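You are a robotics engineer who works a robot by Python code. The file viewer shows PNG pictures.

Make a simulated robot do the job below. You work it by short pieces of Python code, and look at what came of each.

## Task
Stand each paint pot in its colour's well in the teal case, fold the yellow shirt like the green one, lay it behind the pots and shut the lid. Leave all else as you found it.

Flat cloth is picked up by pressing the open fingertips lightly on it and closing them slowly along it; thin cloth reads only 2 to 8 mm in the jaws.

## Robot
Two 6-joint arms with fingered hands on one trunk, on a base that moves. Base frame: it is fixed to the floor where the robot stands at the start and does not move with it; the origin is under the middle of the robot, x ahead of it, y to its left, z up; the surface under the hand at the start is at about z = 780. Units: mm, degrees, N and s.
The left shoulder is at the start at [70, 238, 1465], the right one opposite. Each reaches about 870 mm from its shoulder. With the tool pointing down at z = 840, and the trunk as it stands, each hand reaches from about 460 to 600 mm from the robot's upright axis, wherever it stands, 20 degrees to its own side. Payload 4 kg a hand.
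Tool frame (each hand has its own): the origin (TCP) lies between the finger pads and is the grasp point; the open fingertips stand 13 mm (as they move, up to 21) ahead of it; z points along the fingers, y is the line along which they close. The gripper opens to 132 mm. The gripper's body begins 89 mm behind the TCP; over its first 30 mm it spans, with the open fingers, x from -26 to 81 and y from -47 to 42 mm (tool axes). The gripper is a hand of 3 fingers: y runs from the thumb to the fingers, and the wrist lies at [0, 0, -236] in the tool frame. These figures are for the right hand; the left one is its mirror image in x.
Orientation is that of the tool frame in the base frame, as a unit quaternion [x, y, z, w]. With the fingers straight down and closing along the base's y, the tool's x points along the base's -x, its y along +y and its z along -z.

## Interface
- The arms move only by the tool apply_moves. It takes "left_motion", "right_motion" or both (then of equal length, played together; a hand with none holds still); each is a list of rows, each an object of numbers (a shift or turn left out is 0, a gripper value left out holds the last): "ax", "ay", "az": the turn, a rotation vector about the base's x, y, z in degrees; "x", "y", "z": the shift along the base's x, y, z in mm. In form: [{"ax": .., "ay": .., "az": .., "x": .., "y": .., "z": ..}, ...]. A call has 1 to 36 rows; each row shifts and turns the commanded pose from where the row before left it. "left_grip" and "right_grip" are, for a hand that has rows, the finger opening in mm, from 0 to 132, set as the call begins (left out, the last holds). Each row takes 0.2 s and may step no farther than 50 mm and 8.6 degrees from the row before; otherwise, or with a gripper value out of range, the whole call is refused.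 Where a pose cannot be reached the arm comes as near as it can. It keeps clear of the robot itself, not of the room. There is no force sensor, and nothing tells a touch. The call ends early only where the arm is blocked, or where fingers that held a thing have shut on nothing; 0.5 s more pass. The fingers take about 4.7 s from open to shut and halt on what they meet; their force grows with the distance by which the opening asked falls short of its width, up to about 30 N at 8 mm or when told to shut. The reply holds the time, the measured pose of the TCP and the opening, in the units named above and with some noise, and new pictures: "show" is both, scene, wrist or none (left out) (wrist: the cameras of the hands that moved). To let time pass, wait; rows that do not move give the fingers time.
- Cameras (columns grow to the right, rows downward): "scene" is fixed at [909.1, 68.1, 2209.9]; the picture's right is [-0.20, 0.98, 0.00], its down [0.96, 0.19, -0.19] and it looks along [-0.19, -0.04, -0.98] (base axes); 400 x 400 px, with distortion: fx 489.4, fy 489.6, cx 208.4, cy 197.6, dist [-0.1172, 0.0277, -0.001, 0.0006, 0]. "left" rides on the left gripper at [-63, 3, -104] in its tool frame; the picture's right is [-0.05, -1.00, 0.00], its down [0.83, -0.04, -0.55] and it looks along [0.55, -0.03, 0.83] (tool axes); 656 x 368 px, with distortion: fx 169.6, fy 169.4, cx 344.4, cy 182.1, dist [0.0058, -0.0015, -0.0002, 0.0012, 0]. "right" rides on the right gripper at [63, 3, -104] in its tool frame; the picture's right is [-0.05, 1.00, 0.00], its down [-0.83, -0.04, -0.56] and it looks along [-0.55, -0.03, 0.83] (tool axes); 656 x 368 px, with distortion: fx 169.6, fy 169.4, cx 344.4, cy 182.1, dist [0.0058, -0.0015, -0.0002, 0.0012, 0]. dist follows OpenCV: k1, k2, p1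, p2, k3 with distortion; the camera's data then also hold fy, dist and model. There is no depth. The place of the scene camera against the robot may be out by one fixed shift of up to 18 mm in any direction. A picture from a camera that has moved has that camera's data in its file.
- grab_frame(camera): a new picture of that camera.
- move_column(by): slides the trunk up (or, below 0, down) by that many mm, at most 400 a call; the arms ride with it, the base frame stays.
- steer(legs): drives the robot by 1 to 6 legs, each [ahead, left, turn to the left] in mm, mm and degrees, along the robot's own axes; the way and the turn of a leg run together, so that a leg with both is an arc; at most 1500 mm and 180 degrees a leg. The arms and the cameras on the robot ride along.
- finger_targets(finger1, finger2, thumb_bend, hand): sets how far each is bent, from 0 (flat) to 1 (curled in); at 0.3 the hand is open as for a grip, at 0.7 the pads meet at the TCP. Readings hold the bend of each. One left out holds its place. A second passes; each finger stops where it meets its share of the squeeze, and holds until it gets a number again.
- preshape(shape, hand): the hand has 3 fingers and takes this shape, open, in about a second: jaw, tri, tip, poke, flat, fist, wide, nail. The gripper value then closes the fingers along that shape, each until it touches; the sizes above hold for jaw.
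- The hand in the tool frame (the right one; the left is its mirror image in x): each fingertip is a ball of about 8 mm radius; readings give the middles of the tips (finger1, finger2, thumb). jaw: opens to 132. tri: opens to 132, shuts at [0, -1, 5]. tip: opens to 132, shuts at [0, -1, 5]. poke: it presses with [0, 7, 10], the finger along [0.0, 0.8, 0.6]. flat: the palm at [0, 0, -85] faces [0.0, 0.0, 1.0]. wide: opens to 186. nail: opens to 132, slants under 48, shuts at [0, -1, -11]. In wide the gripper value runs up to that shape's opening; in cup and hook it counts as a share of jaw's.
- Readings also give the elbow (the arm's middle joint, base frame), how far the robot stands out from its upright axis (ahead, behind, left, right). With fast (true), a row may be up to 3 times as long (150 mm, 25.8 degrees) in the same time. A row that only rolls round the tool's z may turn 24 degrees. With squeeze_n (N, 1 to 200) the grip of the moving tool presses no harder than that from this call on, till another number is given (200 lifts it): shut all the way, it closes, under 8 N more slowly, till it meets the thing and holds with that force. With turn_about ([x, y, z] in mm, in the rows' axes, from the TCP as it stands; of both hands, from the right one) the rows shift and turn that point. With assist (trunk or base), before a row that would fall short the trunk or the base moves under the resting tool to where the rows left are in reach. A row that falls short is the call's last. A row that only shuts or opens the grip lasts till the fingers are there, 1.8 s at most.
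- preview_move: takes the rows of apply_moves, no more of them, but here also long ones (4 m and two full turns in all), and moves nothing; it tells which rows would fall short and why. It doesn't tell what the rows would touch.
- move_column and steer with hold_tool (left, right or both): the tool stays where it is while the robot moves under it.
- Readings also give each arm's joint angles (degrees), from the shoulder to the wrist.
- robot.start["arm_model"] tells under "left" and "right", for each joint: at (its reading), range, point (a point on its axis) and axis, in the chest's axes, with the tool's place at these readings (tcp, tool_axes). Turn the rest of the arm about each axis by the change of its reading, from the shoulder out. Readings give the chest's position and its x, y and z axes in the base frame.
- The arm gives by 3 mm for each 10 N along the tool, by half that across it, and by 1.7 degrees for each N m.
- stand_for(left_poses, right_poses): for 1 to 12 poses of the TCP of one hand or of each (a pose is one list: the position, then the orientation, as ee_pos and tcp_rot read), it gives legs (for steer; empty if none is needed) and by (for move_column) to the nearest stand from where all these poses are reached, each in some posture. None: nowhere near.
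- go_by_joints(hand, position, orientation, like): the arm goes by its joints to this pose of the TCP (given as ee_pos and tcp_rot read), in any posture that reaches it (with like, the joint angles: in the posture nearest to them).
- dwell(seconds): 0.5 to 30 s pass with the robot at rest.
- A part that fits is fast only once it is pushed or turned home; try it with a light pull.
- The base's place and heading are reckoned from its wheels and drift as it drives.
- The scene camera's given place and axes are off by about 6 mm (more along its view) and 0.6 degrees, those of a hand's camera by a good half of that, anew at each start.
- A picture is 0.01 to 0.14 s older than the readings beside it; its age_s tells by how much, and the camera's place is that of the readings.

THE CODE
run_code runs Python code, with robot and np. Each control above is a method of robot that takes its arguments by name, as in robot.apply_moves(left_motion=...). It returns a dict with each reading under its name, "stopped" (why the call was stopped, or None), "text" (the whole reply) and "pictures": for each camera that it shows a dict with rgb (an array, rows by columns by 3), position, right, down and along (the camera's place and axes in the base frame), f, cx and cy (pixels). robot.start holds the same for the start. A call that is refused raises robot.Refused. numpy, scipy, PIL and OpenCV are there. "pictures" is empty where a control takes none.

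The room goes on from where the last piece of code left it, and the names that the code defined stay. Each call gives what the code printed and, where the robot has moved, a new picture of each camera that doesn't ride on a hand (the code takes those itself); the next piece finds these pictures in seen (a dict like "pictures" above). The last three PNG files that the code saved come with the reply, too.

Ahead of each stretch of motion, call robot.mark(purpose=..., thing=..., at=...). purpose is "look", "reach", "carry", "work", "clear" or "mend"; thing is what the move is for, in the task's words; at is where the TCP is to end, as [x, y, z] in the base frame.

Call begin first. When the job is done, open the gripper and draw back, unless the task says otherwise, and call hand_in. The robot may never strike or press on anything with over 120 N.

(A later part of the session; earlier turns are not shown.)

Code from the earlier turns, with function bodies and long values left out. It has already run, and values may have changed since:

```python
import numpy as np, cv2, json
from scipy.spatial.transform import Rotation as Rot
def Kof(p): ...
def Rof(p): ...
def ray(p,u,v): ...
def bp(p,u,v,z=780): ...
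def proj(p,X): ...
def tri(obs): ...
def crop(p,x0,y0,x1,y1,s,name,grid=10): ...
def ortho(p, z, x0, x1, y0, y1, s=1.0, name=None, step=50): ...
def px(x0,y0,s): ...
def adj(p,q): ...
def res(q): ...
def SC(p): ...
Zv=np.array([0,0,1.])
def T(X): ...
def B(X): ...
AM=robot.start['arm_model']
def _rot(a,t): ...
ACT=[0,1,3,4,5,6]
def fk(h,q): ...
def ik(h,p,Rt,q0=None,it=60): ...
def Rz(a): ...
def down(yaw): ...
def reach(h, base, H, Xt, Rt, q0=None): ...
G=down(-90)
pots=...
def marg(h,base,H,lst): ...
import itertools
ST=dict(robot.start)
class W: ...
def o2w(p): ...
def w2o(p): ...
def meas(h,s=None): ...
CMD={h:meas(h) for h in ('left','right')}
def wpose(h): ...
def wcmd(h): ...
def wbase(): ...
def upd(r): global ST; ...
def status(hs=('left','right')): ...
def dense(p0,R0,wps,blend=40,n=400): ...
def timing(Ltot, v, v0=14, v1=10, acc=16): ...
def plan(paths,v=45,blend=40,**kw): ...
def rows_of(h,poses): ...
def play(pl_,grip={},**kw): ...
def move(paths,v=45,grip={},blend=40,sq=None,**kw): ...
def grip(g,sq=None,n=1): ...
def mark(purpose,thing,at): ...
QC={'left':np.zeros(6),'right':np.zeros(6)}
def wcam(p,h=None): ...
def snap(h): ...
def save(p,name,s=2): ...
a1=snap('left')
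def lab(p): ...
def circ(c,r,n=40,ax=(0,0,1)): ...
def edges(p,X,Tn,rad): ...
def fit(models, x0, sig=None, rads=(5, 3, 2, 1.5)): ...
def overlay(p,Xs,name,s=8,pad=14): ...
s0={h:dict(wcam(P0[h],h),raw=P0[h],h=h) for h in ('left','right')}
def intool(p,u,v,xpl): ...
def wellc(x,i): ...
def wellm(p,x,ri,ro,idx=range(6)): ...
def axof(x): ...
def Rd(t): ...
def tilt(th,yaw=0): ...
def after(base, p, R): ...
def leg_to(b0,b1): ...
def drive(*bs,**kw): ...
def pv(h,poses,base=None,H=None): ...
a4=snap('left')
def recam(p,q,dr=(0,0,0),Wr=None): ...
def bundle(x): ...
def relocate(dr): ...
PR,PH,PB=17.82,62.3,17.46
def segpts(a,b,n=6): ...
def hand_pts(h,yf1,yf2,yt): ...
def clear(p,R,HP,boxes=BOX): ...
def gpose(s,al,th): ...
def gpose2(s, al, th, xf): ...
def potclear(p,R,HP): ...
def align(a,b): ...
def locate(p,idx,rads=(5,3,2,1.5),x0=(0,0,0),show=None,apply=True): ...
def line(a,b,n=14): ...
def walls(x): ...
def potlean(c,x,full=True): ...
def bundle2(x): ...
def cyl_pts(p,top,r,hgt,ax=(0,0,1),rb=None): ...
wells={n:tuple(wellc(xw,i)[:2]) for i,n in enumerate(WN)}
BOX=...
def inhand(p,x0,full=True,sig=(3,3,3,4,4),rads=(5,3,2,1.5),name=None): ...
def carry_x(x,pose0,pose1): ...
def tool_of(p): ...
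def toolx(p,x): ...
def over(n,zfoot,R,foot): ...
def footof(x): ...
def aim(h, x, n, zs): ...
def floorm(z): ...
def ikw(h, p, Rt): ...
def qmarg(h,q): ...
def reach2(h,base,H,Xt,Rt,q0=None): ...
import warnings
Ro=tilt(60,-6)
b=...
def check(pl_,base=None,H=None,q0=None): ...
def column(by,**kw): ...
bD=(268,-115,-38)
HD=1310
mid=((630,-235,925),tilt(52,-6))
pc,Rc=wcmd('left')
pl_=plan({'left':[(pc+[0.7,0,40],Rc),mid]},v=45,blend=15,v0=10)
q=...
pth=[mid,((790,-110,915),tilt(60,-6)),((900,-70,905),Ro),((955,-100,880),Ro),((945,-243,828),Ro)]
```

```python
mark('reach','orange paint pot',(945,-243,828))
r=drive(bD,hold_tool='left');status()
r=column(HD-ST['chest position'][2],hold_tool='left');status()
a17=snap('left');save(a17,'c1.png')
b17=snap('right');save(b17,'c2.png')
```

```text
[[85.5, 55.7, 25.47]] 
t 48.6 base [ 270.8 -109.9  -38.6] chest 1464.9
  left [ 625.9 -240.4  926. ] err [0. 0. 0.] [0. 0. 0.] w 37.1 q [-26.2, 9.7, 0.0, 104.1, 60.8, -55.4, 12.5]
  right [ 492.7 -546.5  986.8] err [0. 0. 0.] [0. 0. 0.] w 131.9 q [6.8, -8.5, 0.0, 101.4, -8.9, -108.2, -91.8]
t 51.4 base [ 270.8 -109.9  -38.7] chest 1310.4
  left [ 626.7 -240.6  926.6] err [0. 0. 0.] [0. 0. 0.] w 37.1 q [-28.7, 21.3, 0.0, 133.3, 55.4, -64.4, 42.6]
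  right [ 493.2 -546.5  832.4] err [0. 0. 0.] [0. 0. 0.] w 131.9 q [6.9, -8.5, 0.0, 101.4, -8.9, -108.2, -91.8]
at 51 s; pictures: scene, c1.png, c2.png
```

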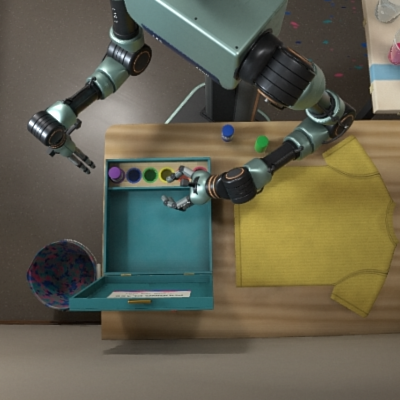

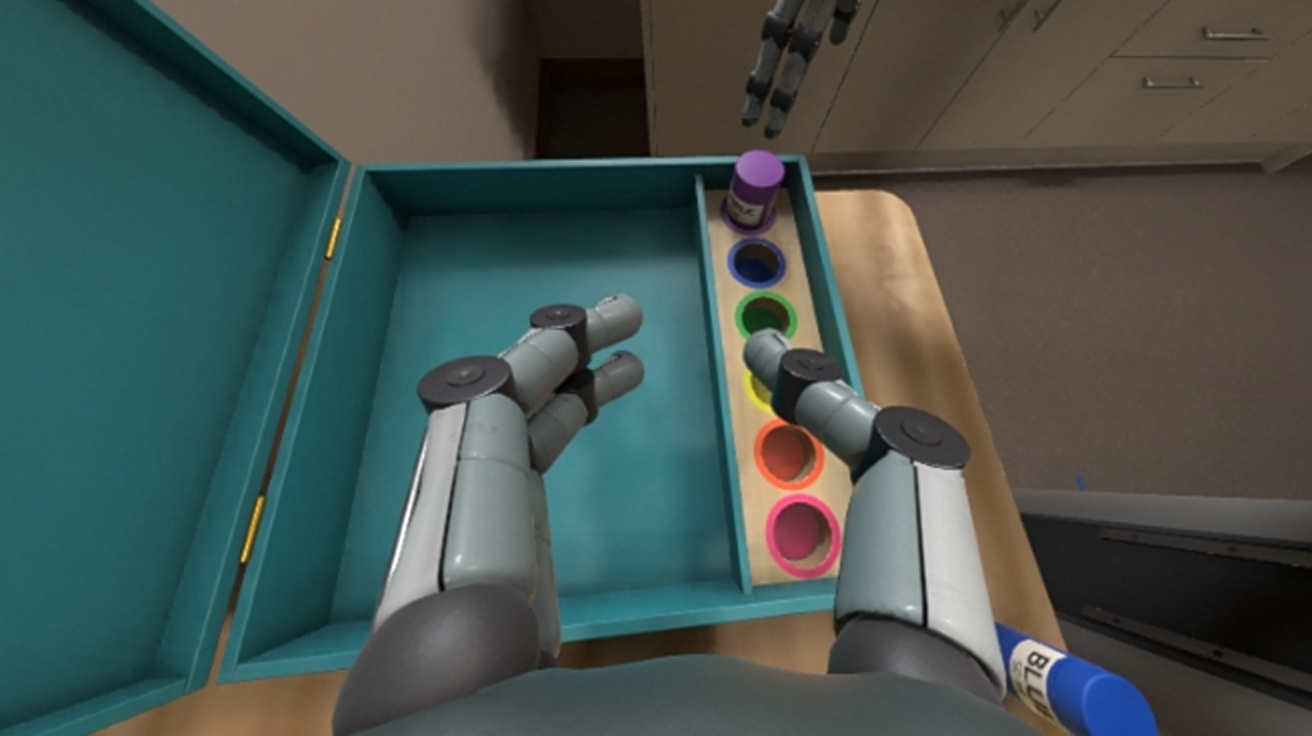

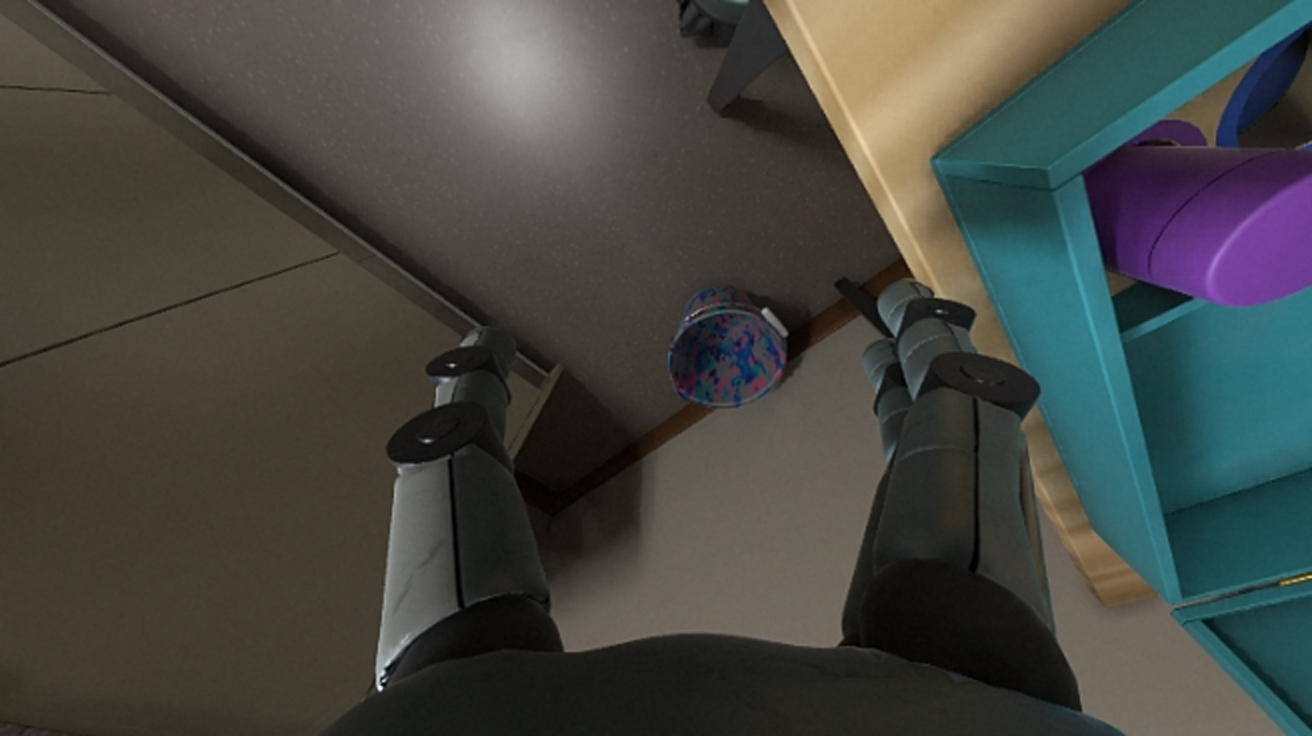

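```python
c17=locate(a17,[1,2,4,5],rads=(8,5,3,2,1.5),show='c2.png')
pre=np.array([952,-80,905.])
pl_=plan({'left':[((790,-85,915),tilt(58,-6)),(pre,Ro)]},v=45,blend=60);check(pl_)
print(pv('left',pl_['left'])['text'][:60])
play(pl_,{'left':52});status(['left'])
a18=snap('left');save(a18,'c1.png')
```

```text
drift [0.09, -1.48, -0.4] 0.13
left margins [12, 14, 18, 23, 18, -7, 14, 29, 40, 46, 42, 40] max step 41 q end [  7.4  49.6   0.   59.6 112.4 -75.5  -6. ]
left hand would fall short: row 6 (row 6: joint 4 at its end
time: 53.6
left_ee_pos: [758.0, 43.0, 915.4]
left_tcp_rot: [0.585, 0.658, -0.318, 0.353]
left_width: 51.8
left_shape: jaw
left_bend: [0.54, 0.54, 0.54]
left_fingertips: [[-11.3, 34.0, 4.9], [13.2, 33.6, 4.8], [0.2, -35.6, 4.1]]
left_joint angles: [-48.3, 83.8, 0.0, 112.6, 164.6, -22.4, -28.8]
left_elbow: [589.0, 415.0, 1266.0]
left hand out of reach, approached as far as the arm can: row 6 (row 6: joint 4 at its end (1 is at the shoulder); short by 30.0 mm and 1.0 degrees)
right_ee_pos: [597.3, -427.3, 832.3]
right_tcp_rot: [0.229, 0.973, -0.001, -0.001]
right_width: 131.9
right_shape: jaw
rig
Traceback (most recent call last):
  File "code47", line 6, in <module>
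    play(pl_,{'left':52});status(['left'])
    ~~~~^^^^^^^^^^^^^^^^^
  File "code11", line 69, in play
    raise RuntimeError('stopped')
RuntimeError: stopped
at 54 s; pictures: scene, c2.png
```

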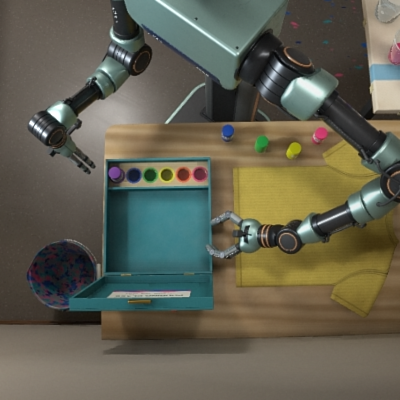

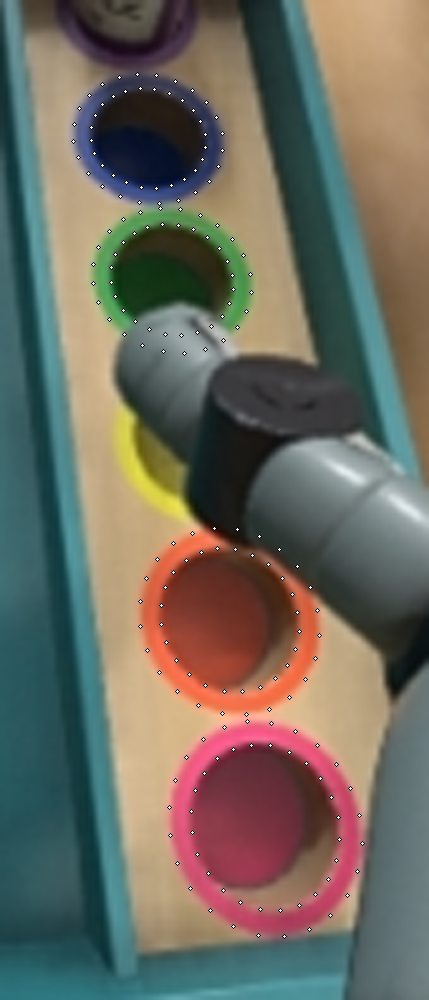

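```python
def ok(pl_):
    for i in range(0,1):
        a={h+'_motion':rows_of(h,poses)[0][:36] for h,poses in pl_.items()}
        t=robot.preview_move(**a)['text']
        if 'every row is in reach' not in t: print(t[:500]);return False
    return True
def go(pl_,grip={},**kw):
    check(pl_)
    if not ok(pl_): raise RuntimeError('preview fails; nothing moved')
    return play(pl_,grip,**kw)
status(['left'])
pl_=plan({'left':[((815,-100,908),tilt(54,-6)),(pre,Ro)]},v=40,blend=40)
go(pl_);status(['left'])
a18=snap('left');save(a18,'c1.png')
```

```text
t 53.6 base [ 272.2 -109.4  -39.1] chest 1310.5
  left [ 751.9 -123.5  915.4] err [0. 0. 0.] [0. 0. 0.] w 51.8 q [-48.3, 83.8, 0.0, 112.6, 164.6, -22.4, -28.8]
left margins [21, 26, 35, 40, 44, 47, 42, 40] max step 21 q end [  7.4  49.5   0.   59.5 112.4 -75.5  -6. ]
t 55.7 base [ 272.1 -109.3  -39.1] chest 1310.5
  left [952.7 -80.4 904.1] err [ 0.7 -0.4 -0.9] [ 0.1 -0.  -0.1] w 51.8 q [7.8, 50.0, 0.0, 58.6, 112.7, -76.0, -6.6]
at 56 s; pictures: scene, c1.png
```

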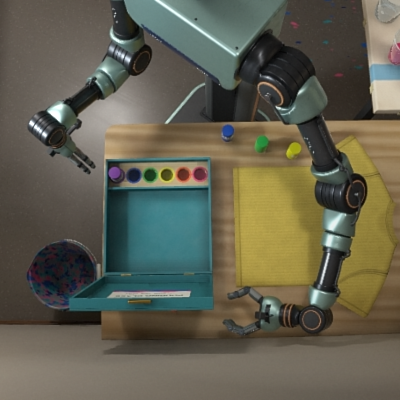

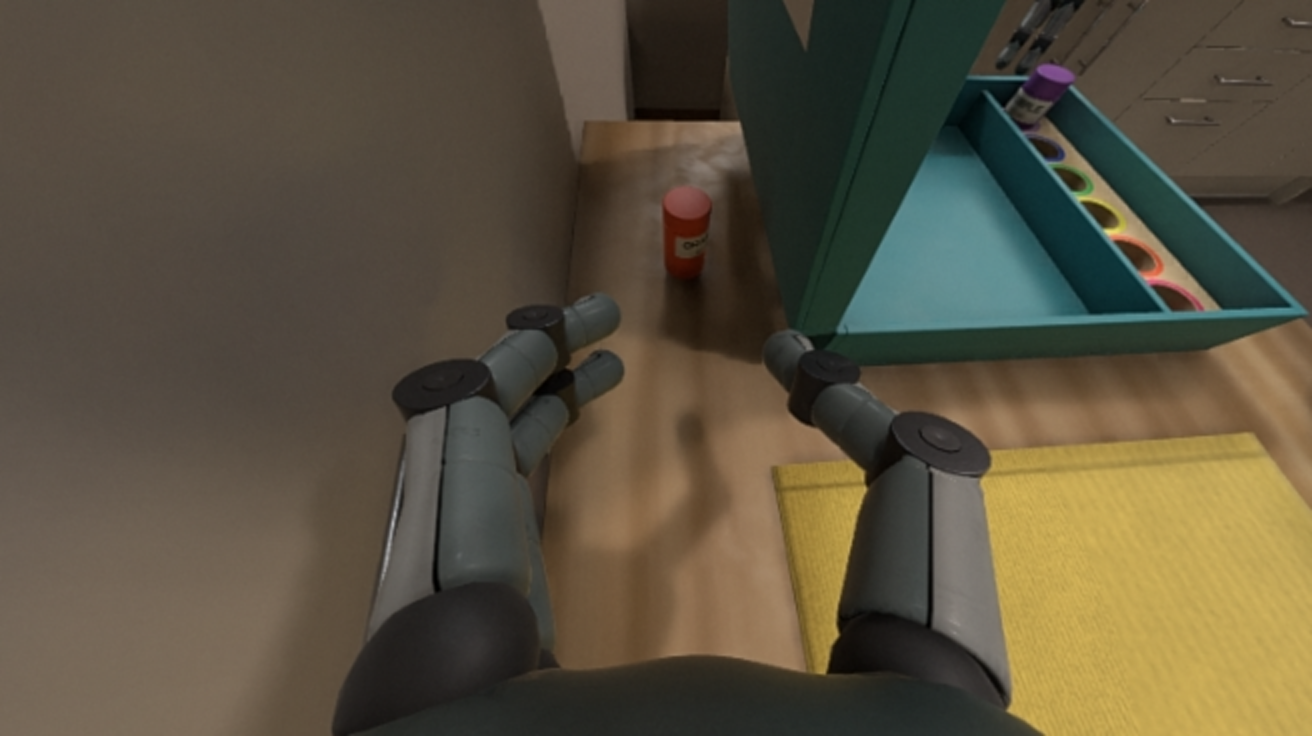

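```python
t0_=bp(a18,343.5,101.5,843.1);print(t0_)
xo,e=fit(lambda x:[(a18,*cyl_pts(a18,[x[0],x[1],843.1],PR,PH,rb=PB))],t0_[:2],rads=(3,2,1.5));print(xo,e)
overlay(a18,[cyl_pts(a18,[*xo,843.1],PR,PH,rb=PB)[0]],'c1.png',12,pad=25)
def onl(p,u,v,l):
    d=ray(p,u,v);o=p['position'];return o+d*(l-o[1])/d[1]
crop(a18,350,0,520,200,6,'c2.png')
print('wall/table edge',[bp(a18,*c,781) for c in [(290,82),(284,150),(273,250)]])
print('lid outer edge',[onl(a18,*c,-129) for c in [(398,165),(420,95),(447,0)]],'inner',[onl(a18,*c,-129) for c in [(417,165),(501,0)]])
```

```text
[ 939.7 -235.1  843.1]
[ 940.1 -237.3] 0.1307761999148116
wall/table edge [array([1038.2, -374.4,  781. ]), array([1037.3, -200.3,  781. ]), array([1039. ,  -47.7,  781. ])]
lid outer edge [array([ 880.4, -129. ,  836.4]), array([ 896.6, -129. ,  931.6]), array([ 906.2, -129. ,  979.7])] inner [array([ 855.4, -129. ,  834.3]), array([ 880.2, -129. ,  980.2])]
at 56 s; pictures: c1.png, c2.png
```

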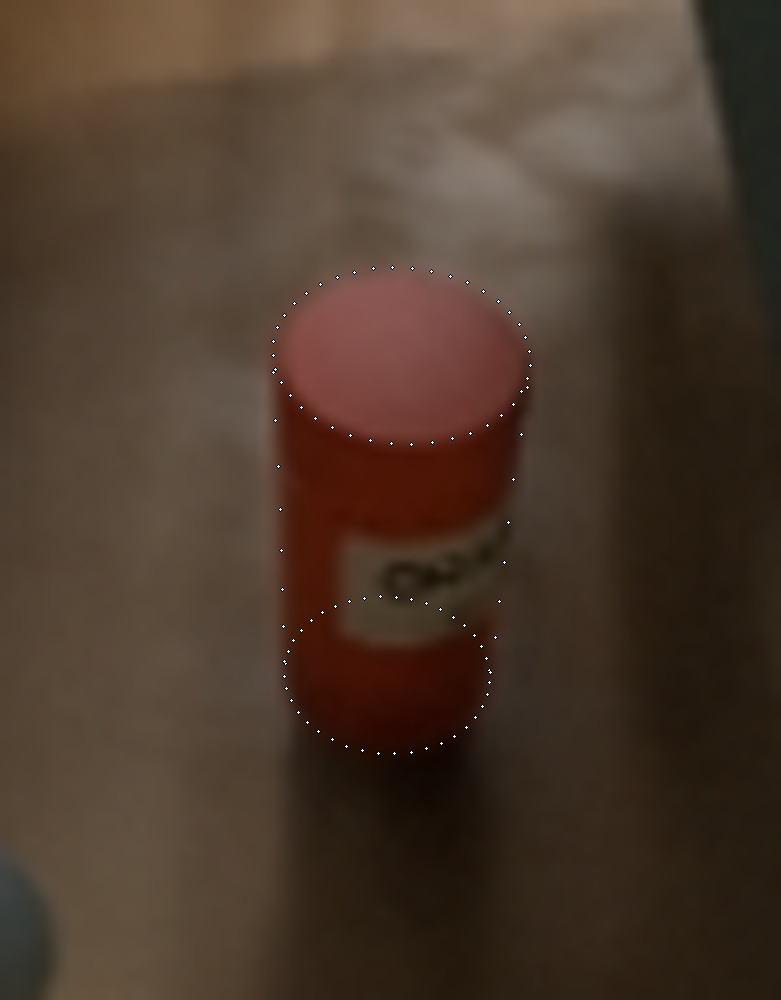

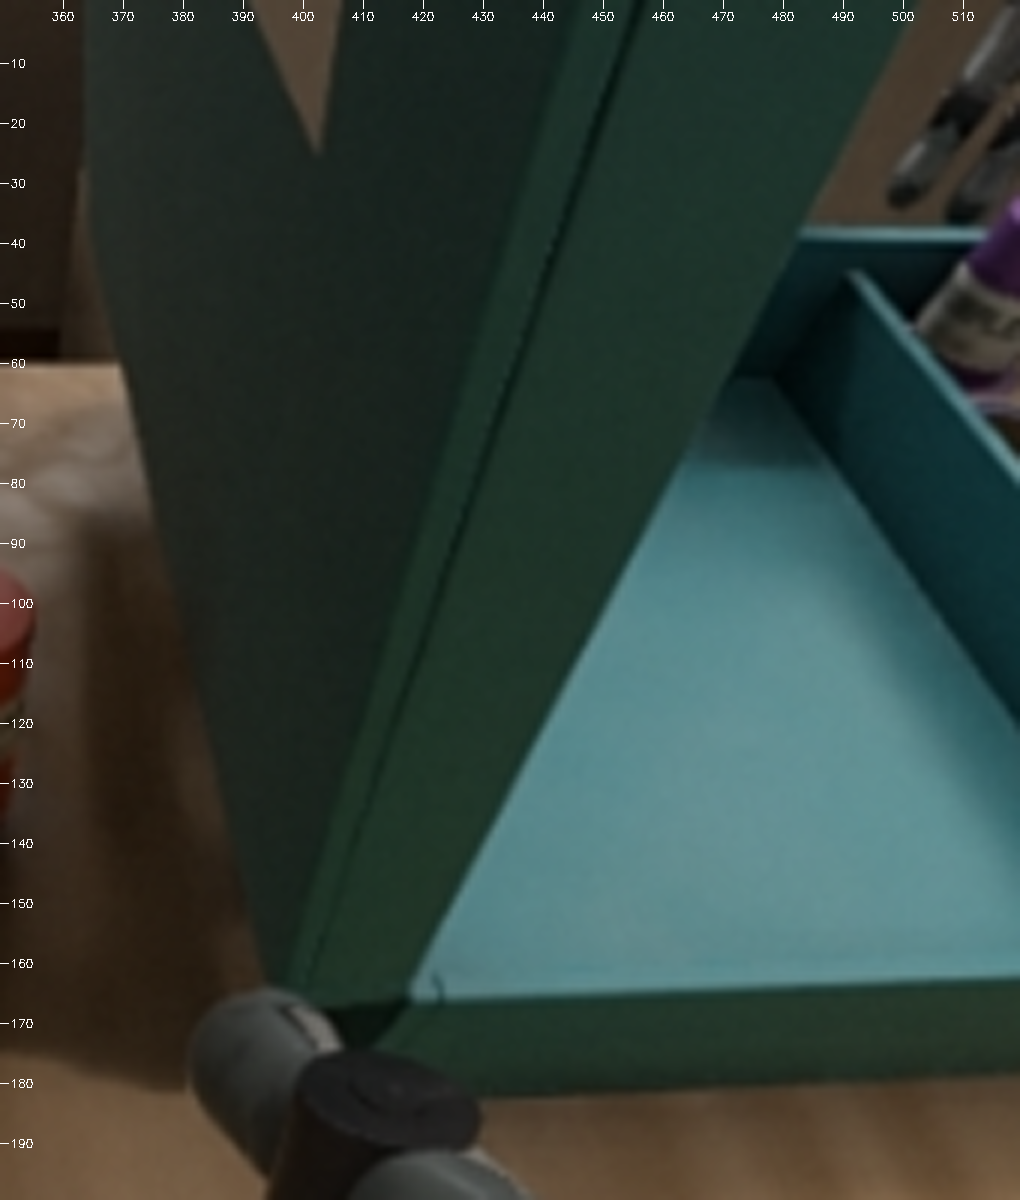

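```python
def jt(p,u,v,xpl):
    raw=p['raw'];pT,RT=p['tool'] if 'tool' in p else meas('left',robot.start);q=QC['left'];R=Rof(raw);o=dict(raw);o['position']=np.array(raw['position'])+R@q[:3];o['right'],o['down'],o['along']=(R@Rot.from_rotvec(np.radians(q[3:])).as_matrix()).T
    oo=RT.T@(o['position']-pT);d=RT.T@ray(o,u,v);return (oo+d*(xpl-oo[0])/d[0])[1:]
for n,p,c in [(132,s0['left'],[(204,197),(221,162),(476,224),(464,186)]),(62,a1,[(214,193),(260,159),(475,222),(419,185)]),(52,a18,[(221,192),(268,159),(470,220),(414,184)]),(37,a17,[(232,189),(279,158),(460,216),(405,183)]),(0,a4,[(269,186),(313,160),(422,209),(369,180)])]:
    print(n,'finger PIP',jt(p,*c[0],-23),'DIP',jt(p,*c[1],-21),'thumb PIP',jt(p,*c[2],-11),'DIP',jt(p,*c[3],-9))
print(np.linalg.norm(jt(a1,188.5,200,-23)-jt(a1,238.5,189,-23))/2,np.linalg.norm(jt(a1,245,161,-21)-jt(a1,275,157,-21))/2)
```

```text
132 finger PIP [ 51.4 -55.8] DIP [ 64. -26.] thumb PIP [-55.3 -52.1] DIP [-70.3 -19.7]
62 finger PIP [ 50.7 -51.9] DIP [ 47.8 -18.4] thumb PIP [-56.8 -50. ] DIP [-43.8 -19.3]
52 finger PIP [ 47.8 -52.1] DIP [ 43.1 -19.5] thumb PIP [-54.4 -49.2] DIP [-40.4 -19.1]
37 finger PIP [ 45.3 -49.7] DIP [ 38.  -17.1] thumb PIP [-51.3 -46.9] DIP [-35.3 -18.4]
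0 finger PIP [ 32.4 -46.2] DIP [ 19.2 -17. ] thumb PIP [-35.7 -42.9] DIP [-14.  -16.3]
7.738425714092464 7.529787978005293
at 56 s; pictures: none, as the robot has not moved
```

```python
FY=[-10,3.6,26,34,38,55,74];FP=[(22,-44),(32.4,-46.2),(45.3,-49.7),(48.3,-52),(50.2,-52),(54,-54),(51.4,-55.8)];FD=[(7,-17),(19.2,-17),(38,-17),(43.5,-19),(47.3,-19),(58,-21),(64,-26)]
TY=[1.8,27.4,35.6,40,55,75];TP=[(35.7,-43),(51.3,-47),(54.4,-49),(56.5,-50),(59,-51),(55.3,-52)];TD=[(14,-16.3),(35.3,-18.4),(40.4,-19),(43.8,-19.3),(56,-20),(70.3,-19.7)]
def hand_pts(h,yf1,yf2,yt,body=False):
    P_=[];ip=lambda y,Y,A:np.array([np.interp(y,Y,np.array(A)[:,k]) for k in (0,1)])
    for x,y,Y,PP,DD,sg,bs in ((-12,yf1,FY,FP,FD,1,30),(12,yf2,FY,FP,FD,1,30),(0,yt,TY,TP,TD,-1,35)):
        tip=np.array([x,sg*y,4.7]);dip=np.r_[x,ip(y,Y,DD)*[sg,1]];pip=np.r_[x,ip(y,Y,PP)*[sg,1]];bas=np.array([x,sg*bs,-97.])
        P_+=[np.c_[segpts(tip,dip),np.linspace(8,9.5,6)],np.c_[segpts(dip,pip),np.linspace(9.5,11.5,6)],np.c_[segpts(pip,bas),np.linspace(11.5,13,6)]]
    if body:
        sx=-1 if h=='left' else 1
        P_+=[np.array([[0,y,z,28] for y in (-21,16) for z in (-110,-130,-150)]+[[0,0,-190,40],[0,0,-236,55],[sx*66,3,-108,20],[sx*45,3,-120,14]],float)]
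    return np.concatenate(P_)
def lidclear(p,R,HP):
    X=p+HP[:,:3]@R.T;c,s=np.cos(np.radians(10.2)),np.sin(np.radians(10.2))
    Y=np.c_[(X[:,0]-879.5)*c-(X[:,2]-831)*s,X[:,1],(X[:,0]-879.5)*s+(X[:,2]-831)*c]
    dl=np.linalg.norm(np.maximum(np.maximum(np.array([-26,-442,0])-Y,Y-[0,-129,345]),0),axis=1)-HP[:,3]
    return round(dl.min(),1),round((1038-X[:,0]-HP[:,3]).min(),1),round((X[:,2]-781-HP[:,3]).min(),1)
def ogr(th,ps_,yp,s,xy=None,top=843.1):
    R=tilt(th,ps_);return np.array([*(xo if xy is None else xy),top-s])-R@[0,yp,4],R
for th in (45,60,75):
  for ps_ in (-4,-9):
    for yp in (-6,-14,-22):
        s=12*np.sin(np.radians(th))+9;p,R=ogr(th,ps_,yp,s);yf=yp+np.sqrt(25.3**2-(12*np.cos(np.radians(th)))**2);yt=25.3-yp
        c1=lidclear(p,R,hand_pts('left',yf+7,yf+7,yt+6,True))
        best=max((round(clear(*ogr(th,y2,yp,s,wells['orange'],851.5),hand_pts('left',yf+3,yf+3,yt+3,True),BOX),1),y2) for y2 in range(-30,31,10))
        print(th,ps_,yp,'lid,wall,table',[float(t) for t in c1],'seat',float(best[0]),best[1])
```

```text
45 -4 -6 lid,wall,table [-3.3, 25.1, 27.6] seat 2.2 30
45 -4 -14 lid,wall,table [2.3, 17.1, 27.6] seat 2.9 30
45 -4 -22 lid,wall,table [8.8, 9.2, 27.6] seat 3.4 30
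45 -9 -6 lid,wall,table [0.4, 10.5, 27.6] seat 2.2 30
45 -9 -14 lid,wall,table [6.0, 2.6, 27.6] seat 2.9 30
45 -9 -22 lid,wall,table [12.5, -5.3, 27.6] seat 3.4 30
60 -4 -6 lid,wall,table [-0.5, 22.5, 24.0] seat -2.3 30
60 -4 -14 lid,wall,table [5.2, 14.5, 24.0] seat -1.4 20
60 -4 -22 lid,wall,table [11.8, 6.5, 24.0] seat -0.7 20
60 -9 -6 lid,wall,table [4.0, 4.5, 24.0] seat -2.3 30
60 -9 -14 lid,wall,table [9.7, -3.4, 24.0] seat -1.4 20
60 -9 -22 lid,wall,table [16.2, -11.3, 24.0] seat -0.7 20
75 -4 -6 lid,wall,table [2.4, 20.8, 21.7] seat -9.1 10
75 -4 -14 lid,wall,table [8.1, 12.8, 21.7] seat -9.2 -10
75 -4 -22 lid,wall,table [14.7, 4.8, 21.7] seat -8.9 -20
75 -9 -6 lid,wall,table [7.3, 0.7, 21.7] seat -9.1 10
75 -9 -14 lid,wall,table [13.0, -7.2, 21.7] seat -9.2 -10
75 -9 -22 lid,wall,table [19.6, -15.1, 21.7] seat -8.9 -20
at 56 s; pictures: none, as the robot has not moved
```

```python
mark('reach','orange paint pot',(957,-235,821))
r=upd(robot.finger_targets(finger1=0.655,finger2=0.655,thumb_bend=0.46,hand='left'));tp=np.array(ST['left_fingertips']);print(tp,ST['left_bend'])
```

```text
[[-11.8  16.9   5.5]
 [ 12.5  16.8   5.1]
 [  0.1 -49.8   3.9]] [0.65, 0.65, 0.47]
at 57 s; pictures: scene
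```

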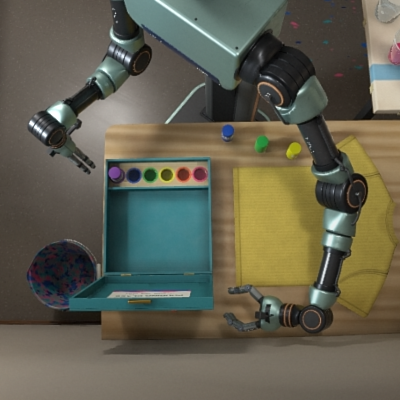

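```python
po,Ro=ogr(60,-6,-16.3,24);err=wpose('left')[0]-wcmd('left')[0]
HP=hand_pts('left',16.9,16.8,49.8,True)
pl_=plan({'left':[(po-Ro[:,2]*110-err*.5,Ro),(po-err*.5,Ro)]},v=35,blend=20,v1=6)
print([tuple(float(t) for t in lidclear(p,R,HP)) for p,R in pl_['left']])
go(pl_);status(['left']);print(ST['left_fingertips'])
a19=snap('left');x19,e=inhand(a19,[*xo,843.1,0,0],sig=(3,3,.5,.3,.3),name='c1.png');print(x19,e,toolx(a19,x19))
p_,R_=wpose('left');print('axis point in tool',R_.T@(np.array([x19[0],x19[1],819.1])-p_));save(a19,'c2.png')
```

```text
[(33.4, 7.1, 98.2), (17.9, 1.7, 87.3), (17.3, -3.2, 74.1), (11.6, -1.9, 59.3), (9.0, 0.8, 44.1), (9.0, 3.3, 30.3), (9.0, 4.8, 22.1), (9.0, 5.3, 19.5)]
left margins [39, 39, 35, 32, 28, 23, 19, 17] max step 5 q end [ 31.1  26.3   0.   32.5  88.3 -71.6 -14.8]
t 58.9 base [ 272.1 -109.3  -39.1] chest 1310.5
  left [ 956.7 -235.7  820.9] err [ 0.3 -0.1 -0.4] [ 0.1 -0.  -0.1] w 51.1 q [31.1, 27.0, 0.0, 32.6, 88.7, -72.1, -15.0]
[[-11.8, 16.9, 5.5], [11.9, 15.8, 5.3], [0.1, -49.8, 3.9]]
[ 939.5 -239.   841.    -0.4   -1. ] 0.09284146368710836 [-19.9, -16.8, -5.6, 34.5, -16.5, 24.6]
axis point in tool [ -1.  -16.8   5.3]
at 59 s; pictures: scene, c1.png, c2.png
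```

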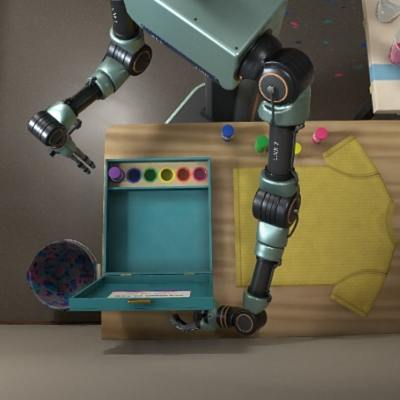

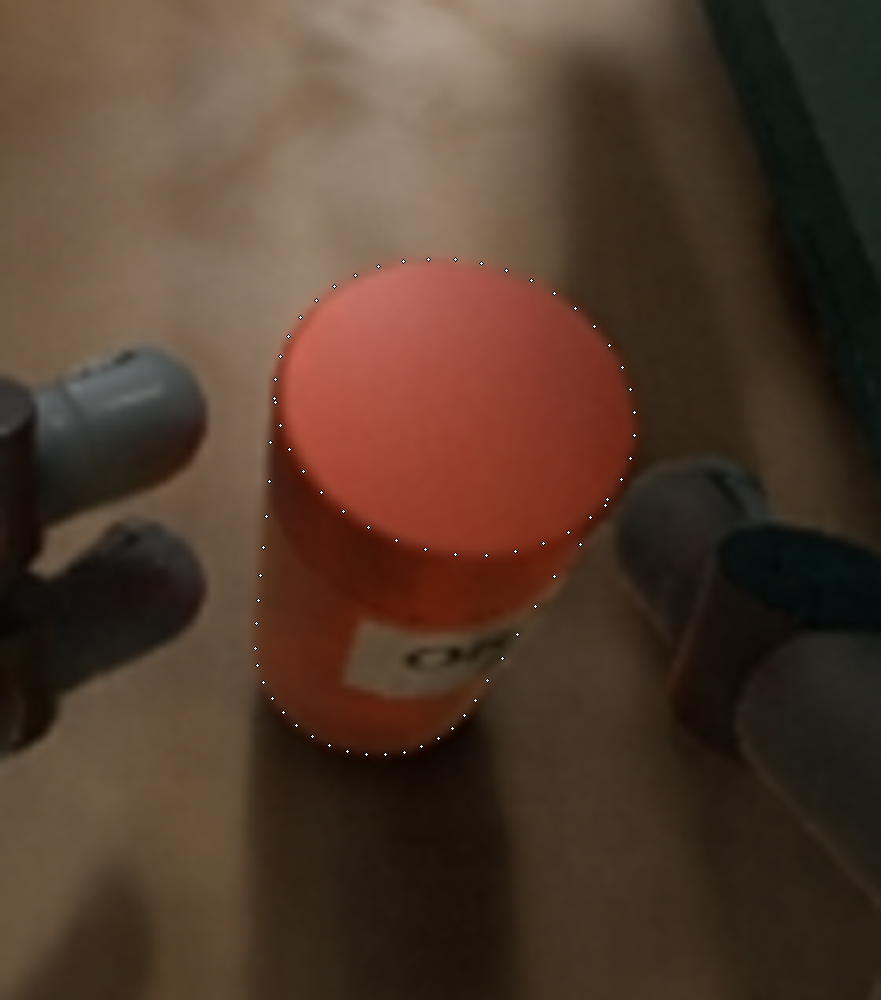

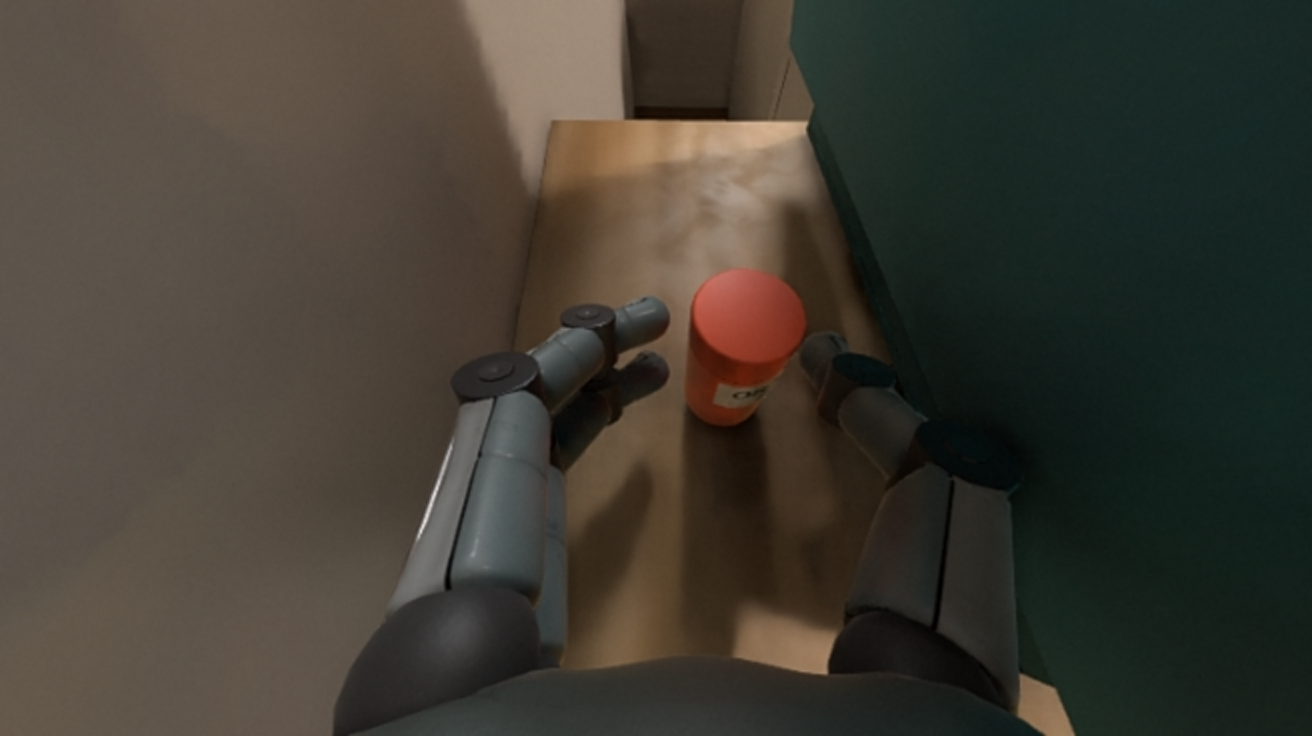

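```python
r=upd(robot.finger_targets(finger1=0.80,finger2=0.80,thumb_bend=0.60,hand='left'));status(['left']);print(ST['left_fingertips'],ST['left_bend'])
a20=snap('left');x20,e=inhand(a20,x19,name='c1.png');print(x20,e,toolx(a20,x20))
```

```text
t 59.9 base [ 272.1 -109.3  -39.1] chest 1310.5
  left [ 956.6 -235.2  821.1] err [ 0.2  0.4 -0.1] [ 0.1 -0.  -0.1] w 33.1 q [31.1, 27.0, 0.0, 32.6, 88.6, -72.1, -15.0]
[[-12.0, 8.2, 1.5], [11.6, 5.9, 1.2], [0.1, -39.2, 5.1]] [0.71, 0.72, 0.54]
[ 939.3 -238.1  841.7   -2.7   -0.5] 0.093160867140433 [-20.2, -16.9, -6.3, 34.1, -14.0, 24.2]
at 60 s; pictures: scene, c1.png
```

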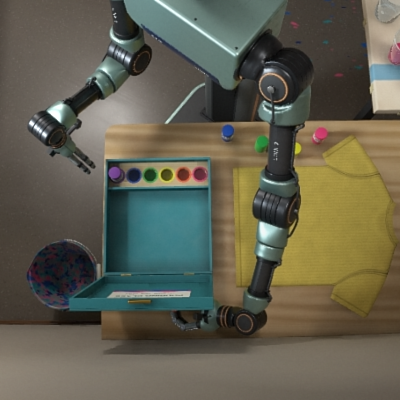

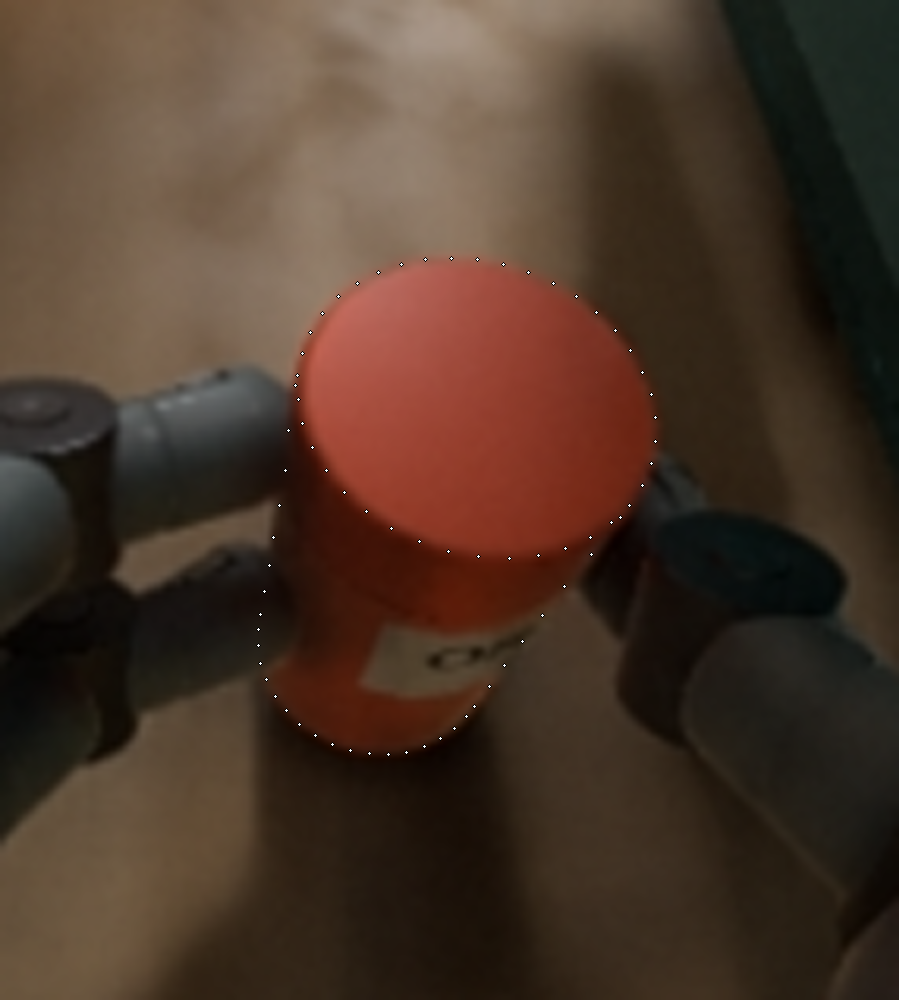

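```python
pots.update(blue=(433.1,-73.7),green=(469.6,28),yellow=(491,124.5),pink=(448.5,204.5),orange=(575,-92))
def marg2(h,base,H,lst):
    m=99
    for X,R in lst:
        m=min(m,reach2(h,base,H,X,R)[1])
        if m<-5: break
    return m
for names in (['blue','orange','green','yellow','pink'],['blue','orange','green','yellow'],['blue','orange','green'],['yellow','pink']):
    out=[]
    for d,l,a,H in itertools.product((-20,20,60,100),(80,120,160),(15,22,29,36,43),(1420,1465)):
        lst=[((*pots[n],z),G) for n in names[::-1] for z in (905,831)]+[((*wells[n],z),G) for n in (names[0],names[-1]) for z in (905,838)]
        out.append((round(float(marg2('right',(d,l,a),H,lst)),1),d,l,a,H))
    print(names,sorted(out)[::-1][:6])
```

```text
['blue', 'orange', 'green', 'yellow', 'pink'] [(7.4, -20, 80, 43, 1465), (4.4, 20, 160, 36, 1465), (3.0, -20, 120, 36, 1420), (2.3, -20, 120, 36, 1465), (1.9, 20, 120, 43, 1465), (-0.5, -20, 160, 29, 1420)]
['blue', 'orange', 'green', 'yellow'] [(14.4, 20, 120, 36, 1465), (12.8, -20, 80, 43, 1465), (12.5, -20, 80, 36, 1465), (11.2, -20, 160, 29, 1420), (9.9, -20, 120, 29, 1420), (9.4, 60, 160, 29, 1465)]
['blue', 'orange', 'green'] [(23.4, -20, 80, 36, 1465), (21.7, 60, 160, 29, 1465), (19.1, 20, 120, 29, 1465), (16.5, 60, 120, 29, 1465), (15.6, 60, 160, 22, 1465), (15.5, -20, 80, 29, 1465)]
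['yellow', 'pink'] [(11.6, -20, 160, 43, 1465), (10.3, -20, 120, 43, 1465), (9.2, -20, 160, 36, 1465), (7.4, -20, 80, 43, 1465), (4.5, 20, 160, 36, 1465), (3.8, -20, 120, 36, 1465)]
at 60 s; pictures: none, as the robot has not moved
```

```python
pc,Rc=wcmd('left');p_,R_=wpose('left');f20=footof(x20);off=pc-f20;print(f20,off)
F=lambda d,l,z:np.array([d,l,z])+off
wps=[(F(943,-225,793),Rc),(F(944,-88,795),Rc),(F(800,-90,795),Rc),(F(575,-92,791),Rc)]
pl_=plan({'left':wps},v=38,blend=28,v0=8,acc=8,v1=8)
HP=hand_pts('left',8,6,39.2,True);print([tuple(float(t) for t in lidclear(p,R,HP)) for p,R in pl_['left']],min(clear(p,R,HP,BOX) for p,R in pl_['left']))
check(pl_);print(ok(pl_))
```

```text
[ 942.2 -237.5  779.5] [14.1  1.9 41.8]
[(10.3, 4.9, 25.4), (9.4, 4.5, 33.0), (9.5, 4.3, 33.5), (14.8, 4.1, 33.9), (29.9, 3.8, 34.5), (39.5, 10.6, 34.9), (34.4, 41.5, 35.1), (23.8, 79.4, 35.1), (22.8, 117.3, 35.1), (42.7, 155.2, 34.8), (69.8, 193.0, 34.2), (101.4, 230.9, 33.6), (133.5, 268.8, 32.9), (162.8, 302.3, 32.3), (187.3, 329.4, 31.8), (206.5, 350.2, 31.4), (219.9, 364.5, 31.2), (227.4, 372.5, 31.1)] 20.470399362151536
left margins [21, 25, 26, 26, 25, 27, 40, 49, 45, 42, 35, 28, 22, 17, 14, 12, 10, 9] max step 13 q end [-56.5  43.6   0.  114.8 119.  -30.6 -20.9]
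True
at 60 s; pictures: scene
```

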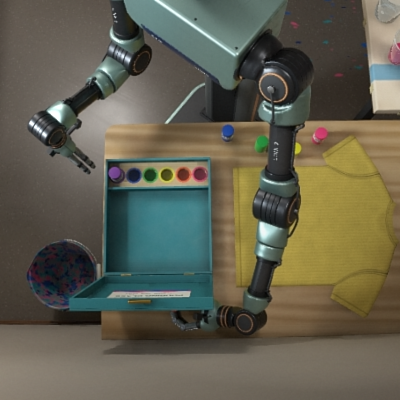

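```python
mark('carry','orange paint pot',F(575,-92,781))
play(pl_);status(['left']);print(ST['left_fingertips'],ST['left_bend'])
a21=snap('left');c21=locate(a21,[1,2,3,4],rads=(5,3,2,1.5),show='c2.png')
x21,e=inhand(c21,carry_x(x20,tool_of(a20),tool_of(a21)),name='c1.png');print(x21,e,toolx(a21,x21),footof(x21))
```

```text
t 64.5 base [ 272.1 -109.3  -39.1] chest 1310.5
  left [589.2 -89.5 832.6] err [ 0.1  0.6 -0.2] [ 0.  -0.2 -0.2] w 33.1 q [-57.2, 45.5, 0.0, 114.6, 122.5, -29.7, -23.6]
[[-12.0, 8.2, 1.5], [12.4, 6.7, 0.1], [0.1, -39.2, 5.1]] [0.71, 0.72, 0.54]
drift [2.58, -0.15, 0.01] 0.162
[574.5 -92.1 853.4  -3.1   0.2] 0.08318215874795953 [-20.3, -16.8, -6.7, 33.7, -13.6, 24.3] [577.9 -92.3 791.2]
at 65 s; pictures: scene, c2.png, c1.png
```

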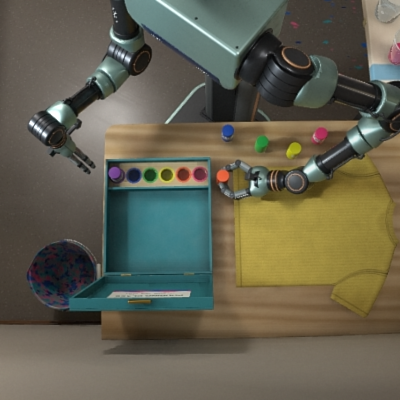

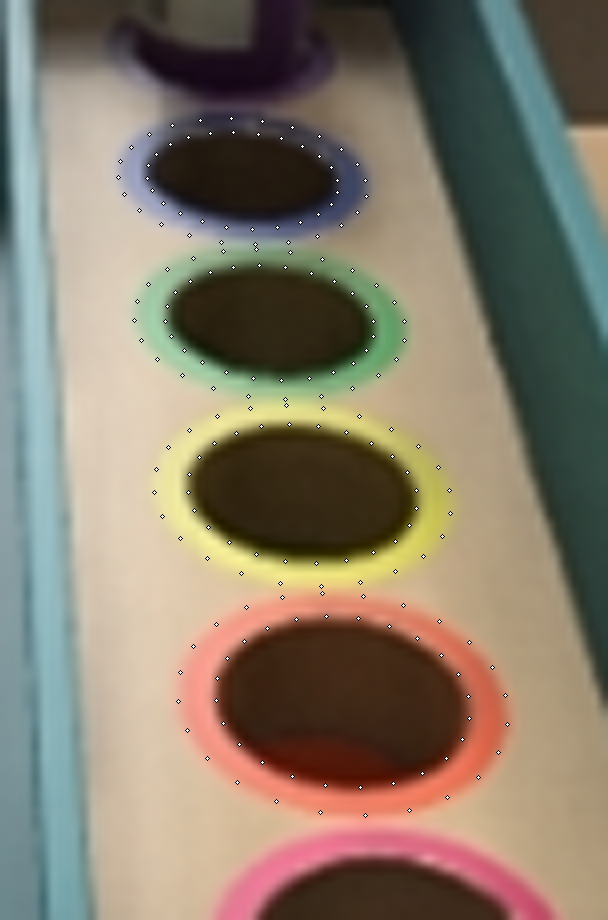

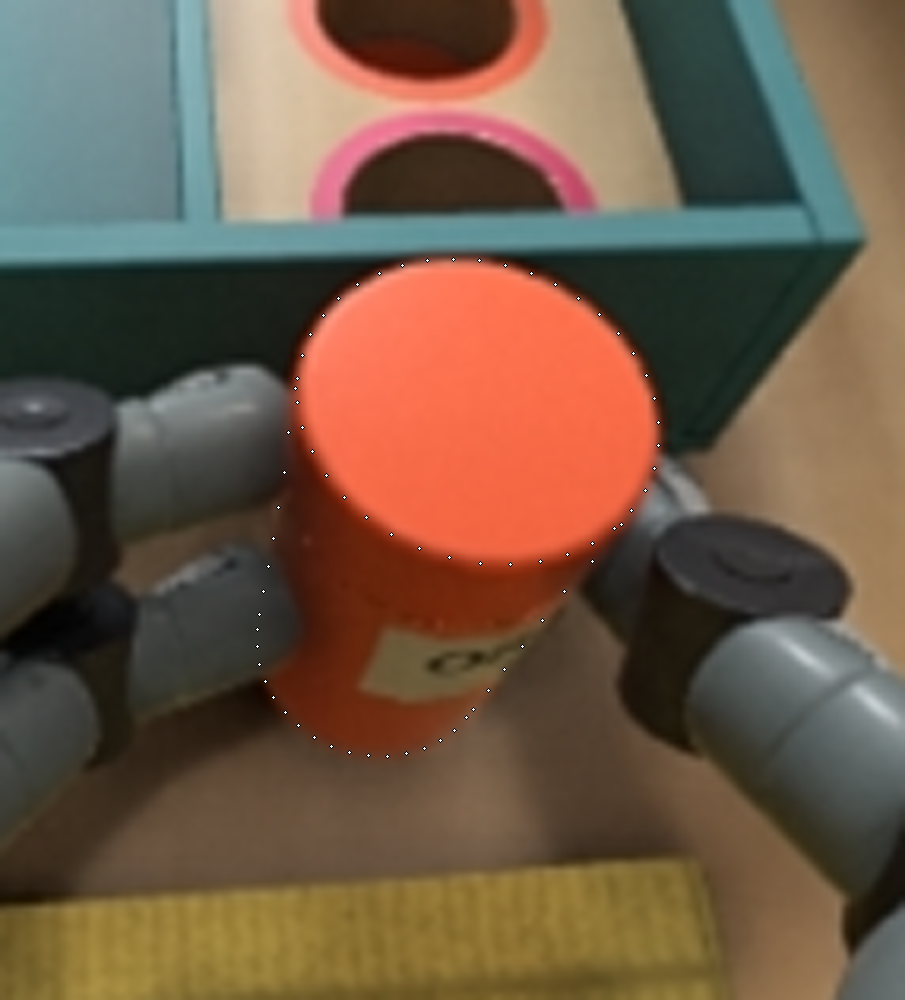

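```python
def aimxy(h,x,xy,zs):
    a=axof(x);a/=np.linalg.norm(a);A=align(a,Zv);pc,Rc=wcmd(h);f=footof(x)
    return [(np.array([*xy,z])+A@(pc-f),A@Rc) for z in zs]
go(plan({'left':aimxy('left',x21,(576,-92.5),(780.3,))},v=7,v0=6,v1=3));status(['left'])
mark('clear','orange paint pot',(605,-20,915))
r=upd(robot.finger_targets(finger1=0.64,finger2=0.64,thumb_bend=0.46,hand='left'))
a22=snap('left');x22,e=inhand(a22,[576,-92.5,843,0,0],name='c1.png');print(x22,e)
pc,Rc=wcmd('left')
pl_=plan({'left':[(pc-Rc[:,2]*22+[0,0,18],Rc),(pc+[20,25,85],tilt(45,-6))]},v=35,blend=12,v0=8);check(pl_);print(ok(pl_))
```

```text
left margins [10, 11, 12, 12] max step 4 q end [-53.7  41.1   0.  111.7 116.2 -35.  -17. ]
t 65.6 base [ 274.6 -109.5  -39.1] chest 1310.5
  left [592.1 -90.2 820.8] err [ 0.1  0.3 -0.3] [-0.1 -0.2 -0.2] w 33.1 q [-54.1, 42.6, 0.0, 111.4, 119.1, -34.4, -19.3]
[576.1 -93.4 842.4  -0.6  -0.3] 0.07853611787851665
left margins [11, 5, -13, -40, -55, -55] max step 101 q end [-81.3 108.8   0.  133.9 112.3  29.   22. ]
left hand would fall short: row 3, 4, 5, 6 (row 3: joint 1 at its end (1 is at the shoulder); short by 10.0 mm and 2.0 degrees; the last pose is in reach with the trunk moved by 100.0 mm; with assist the robot looks for a place from which the rows are in reach)
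left fingertips at the last pose, as now bent (base frame): [[626.0, 59.0, 911.0], [624.0, 76.0, 894.0], [557.0, 60.0, 903.0]]
False
at 67 s; pictures: scene, c1.png
```

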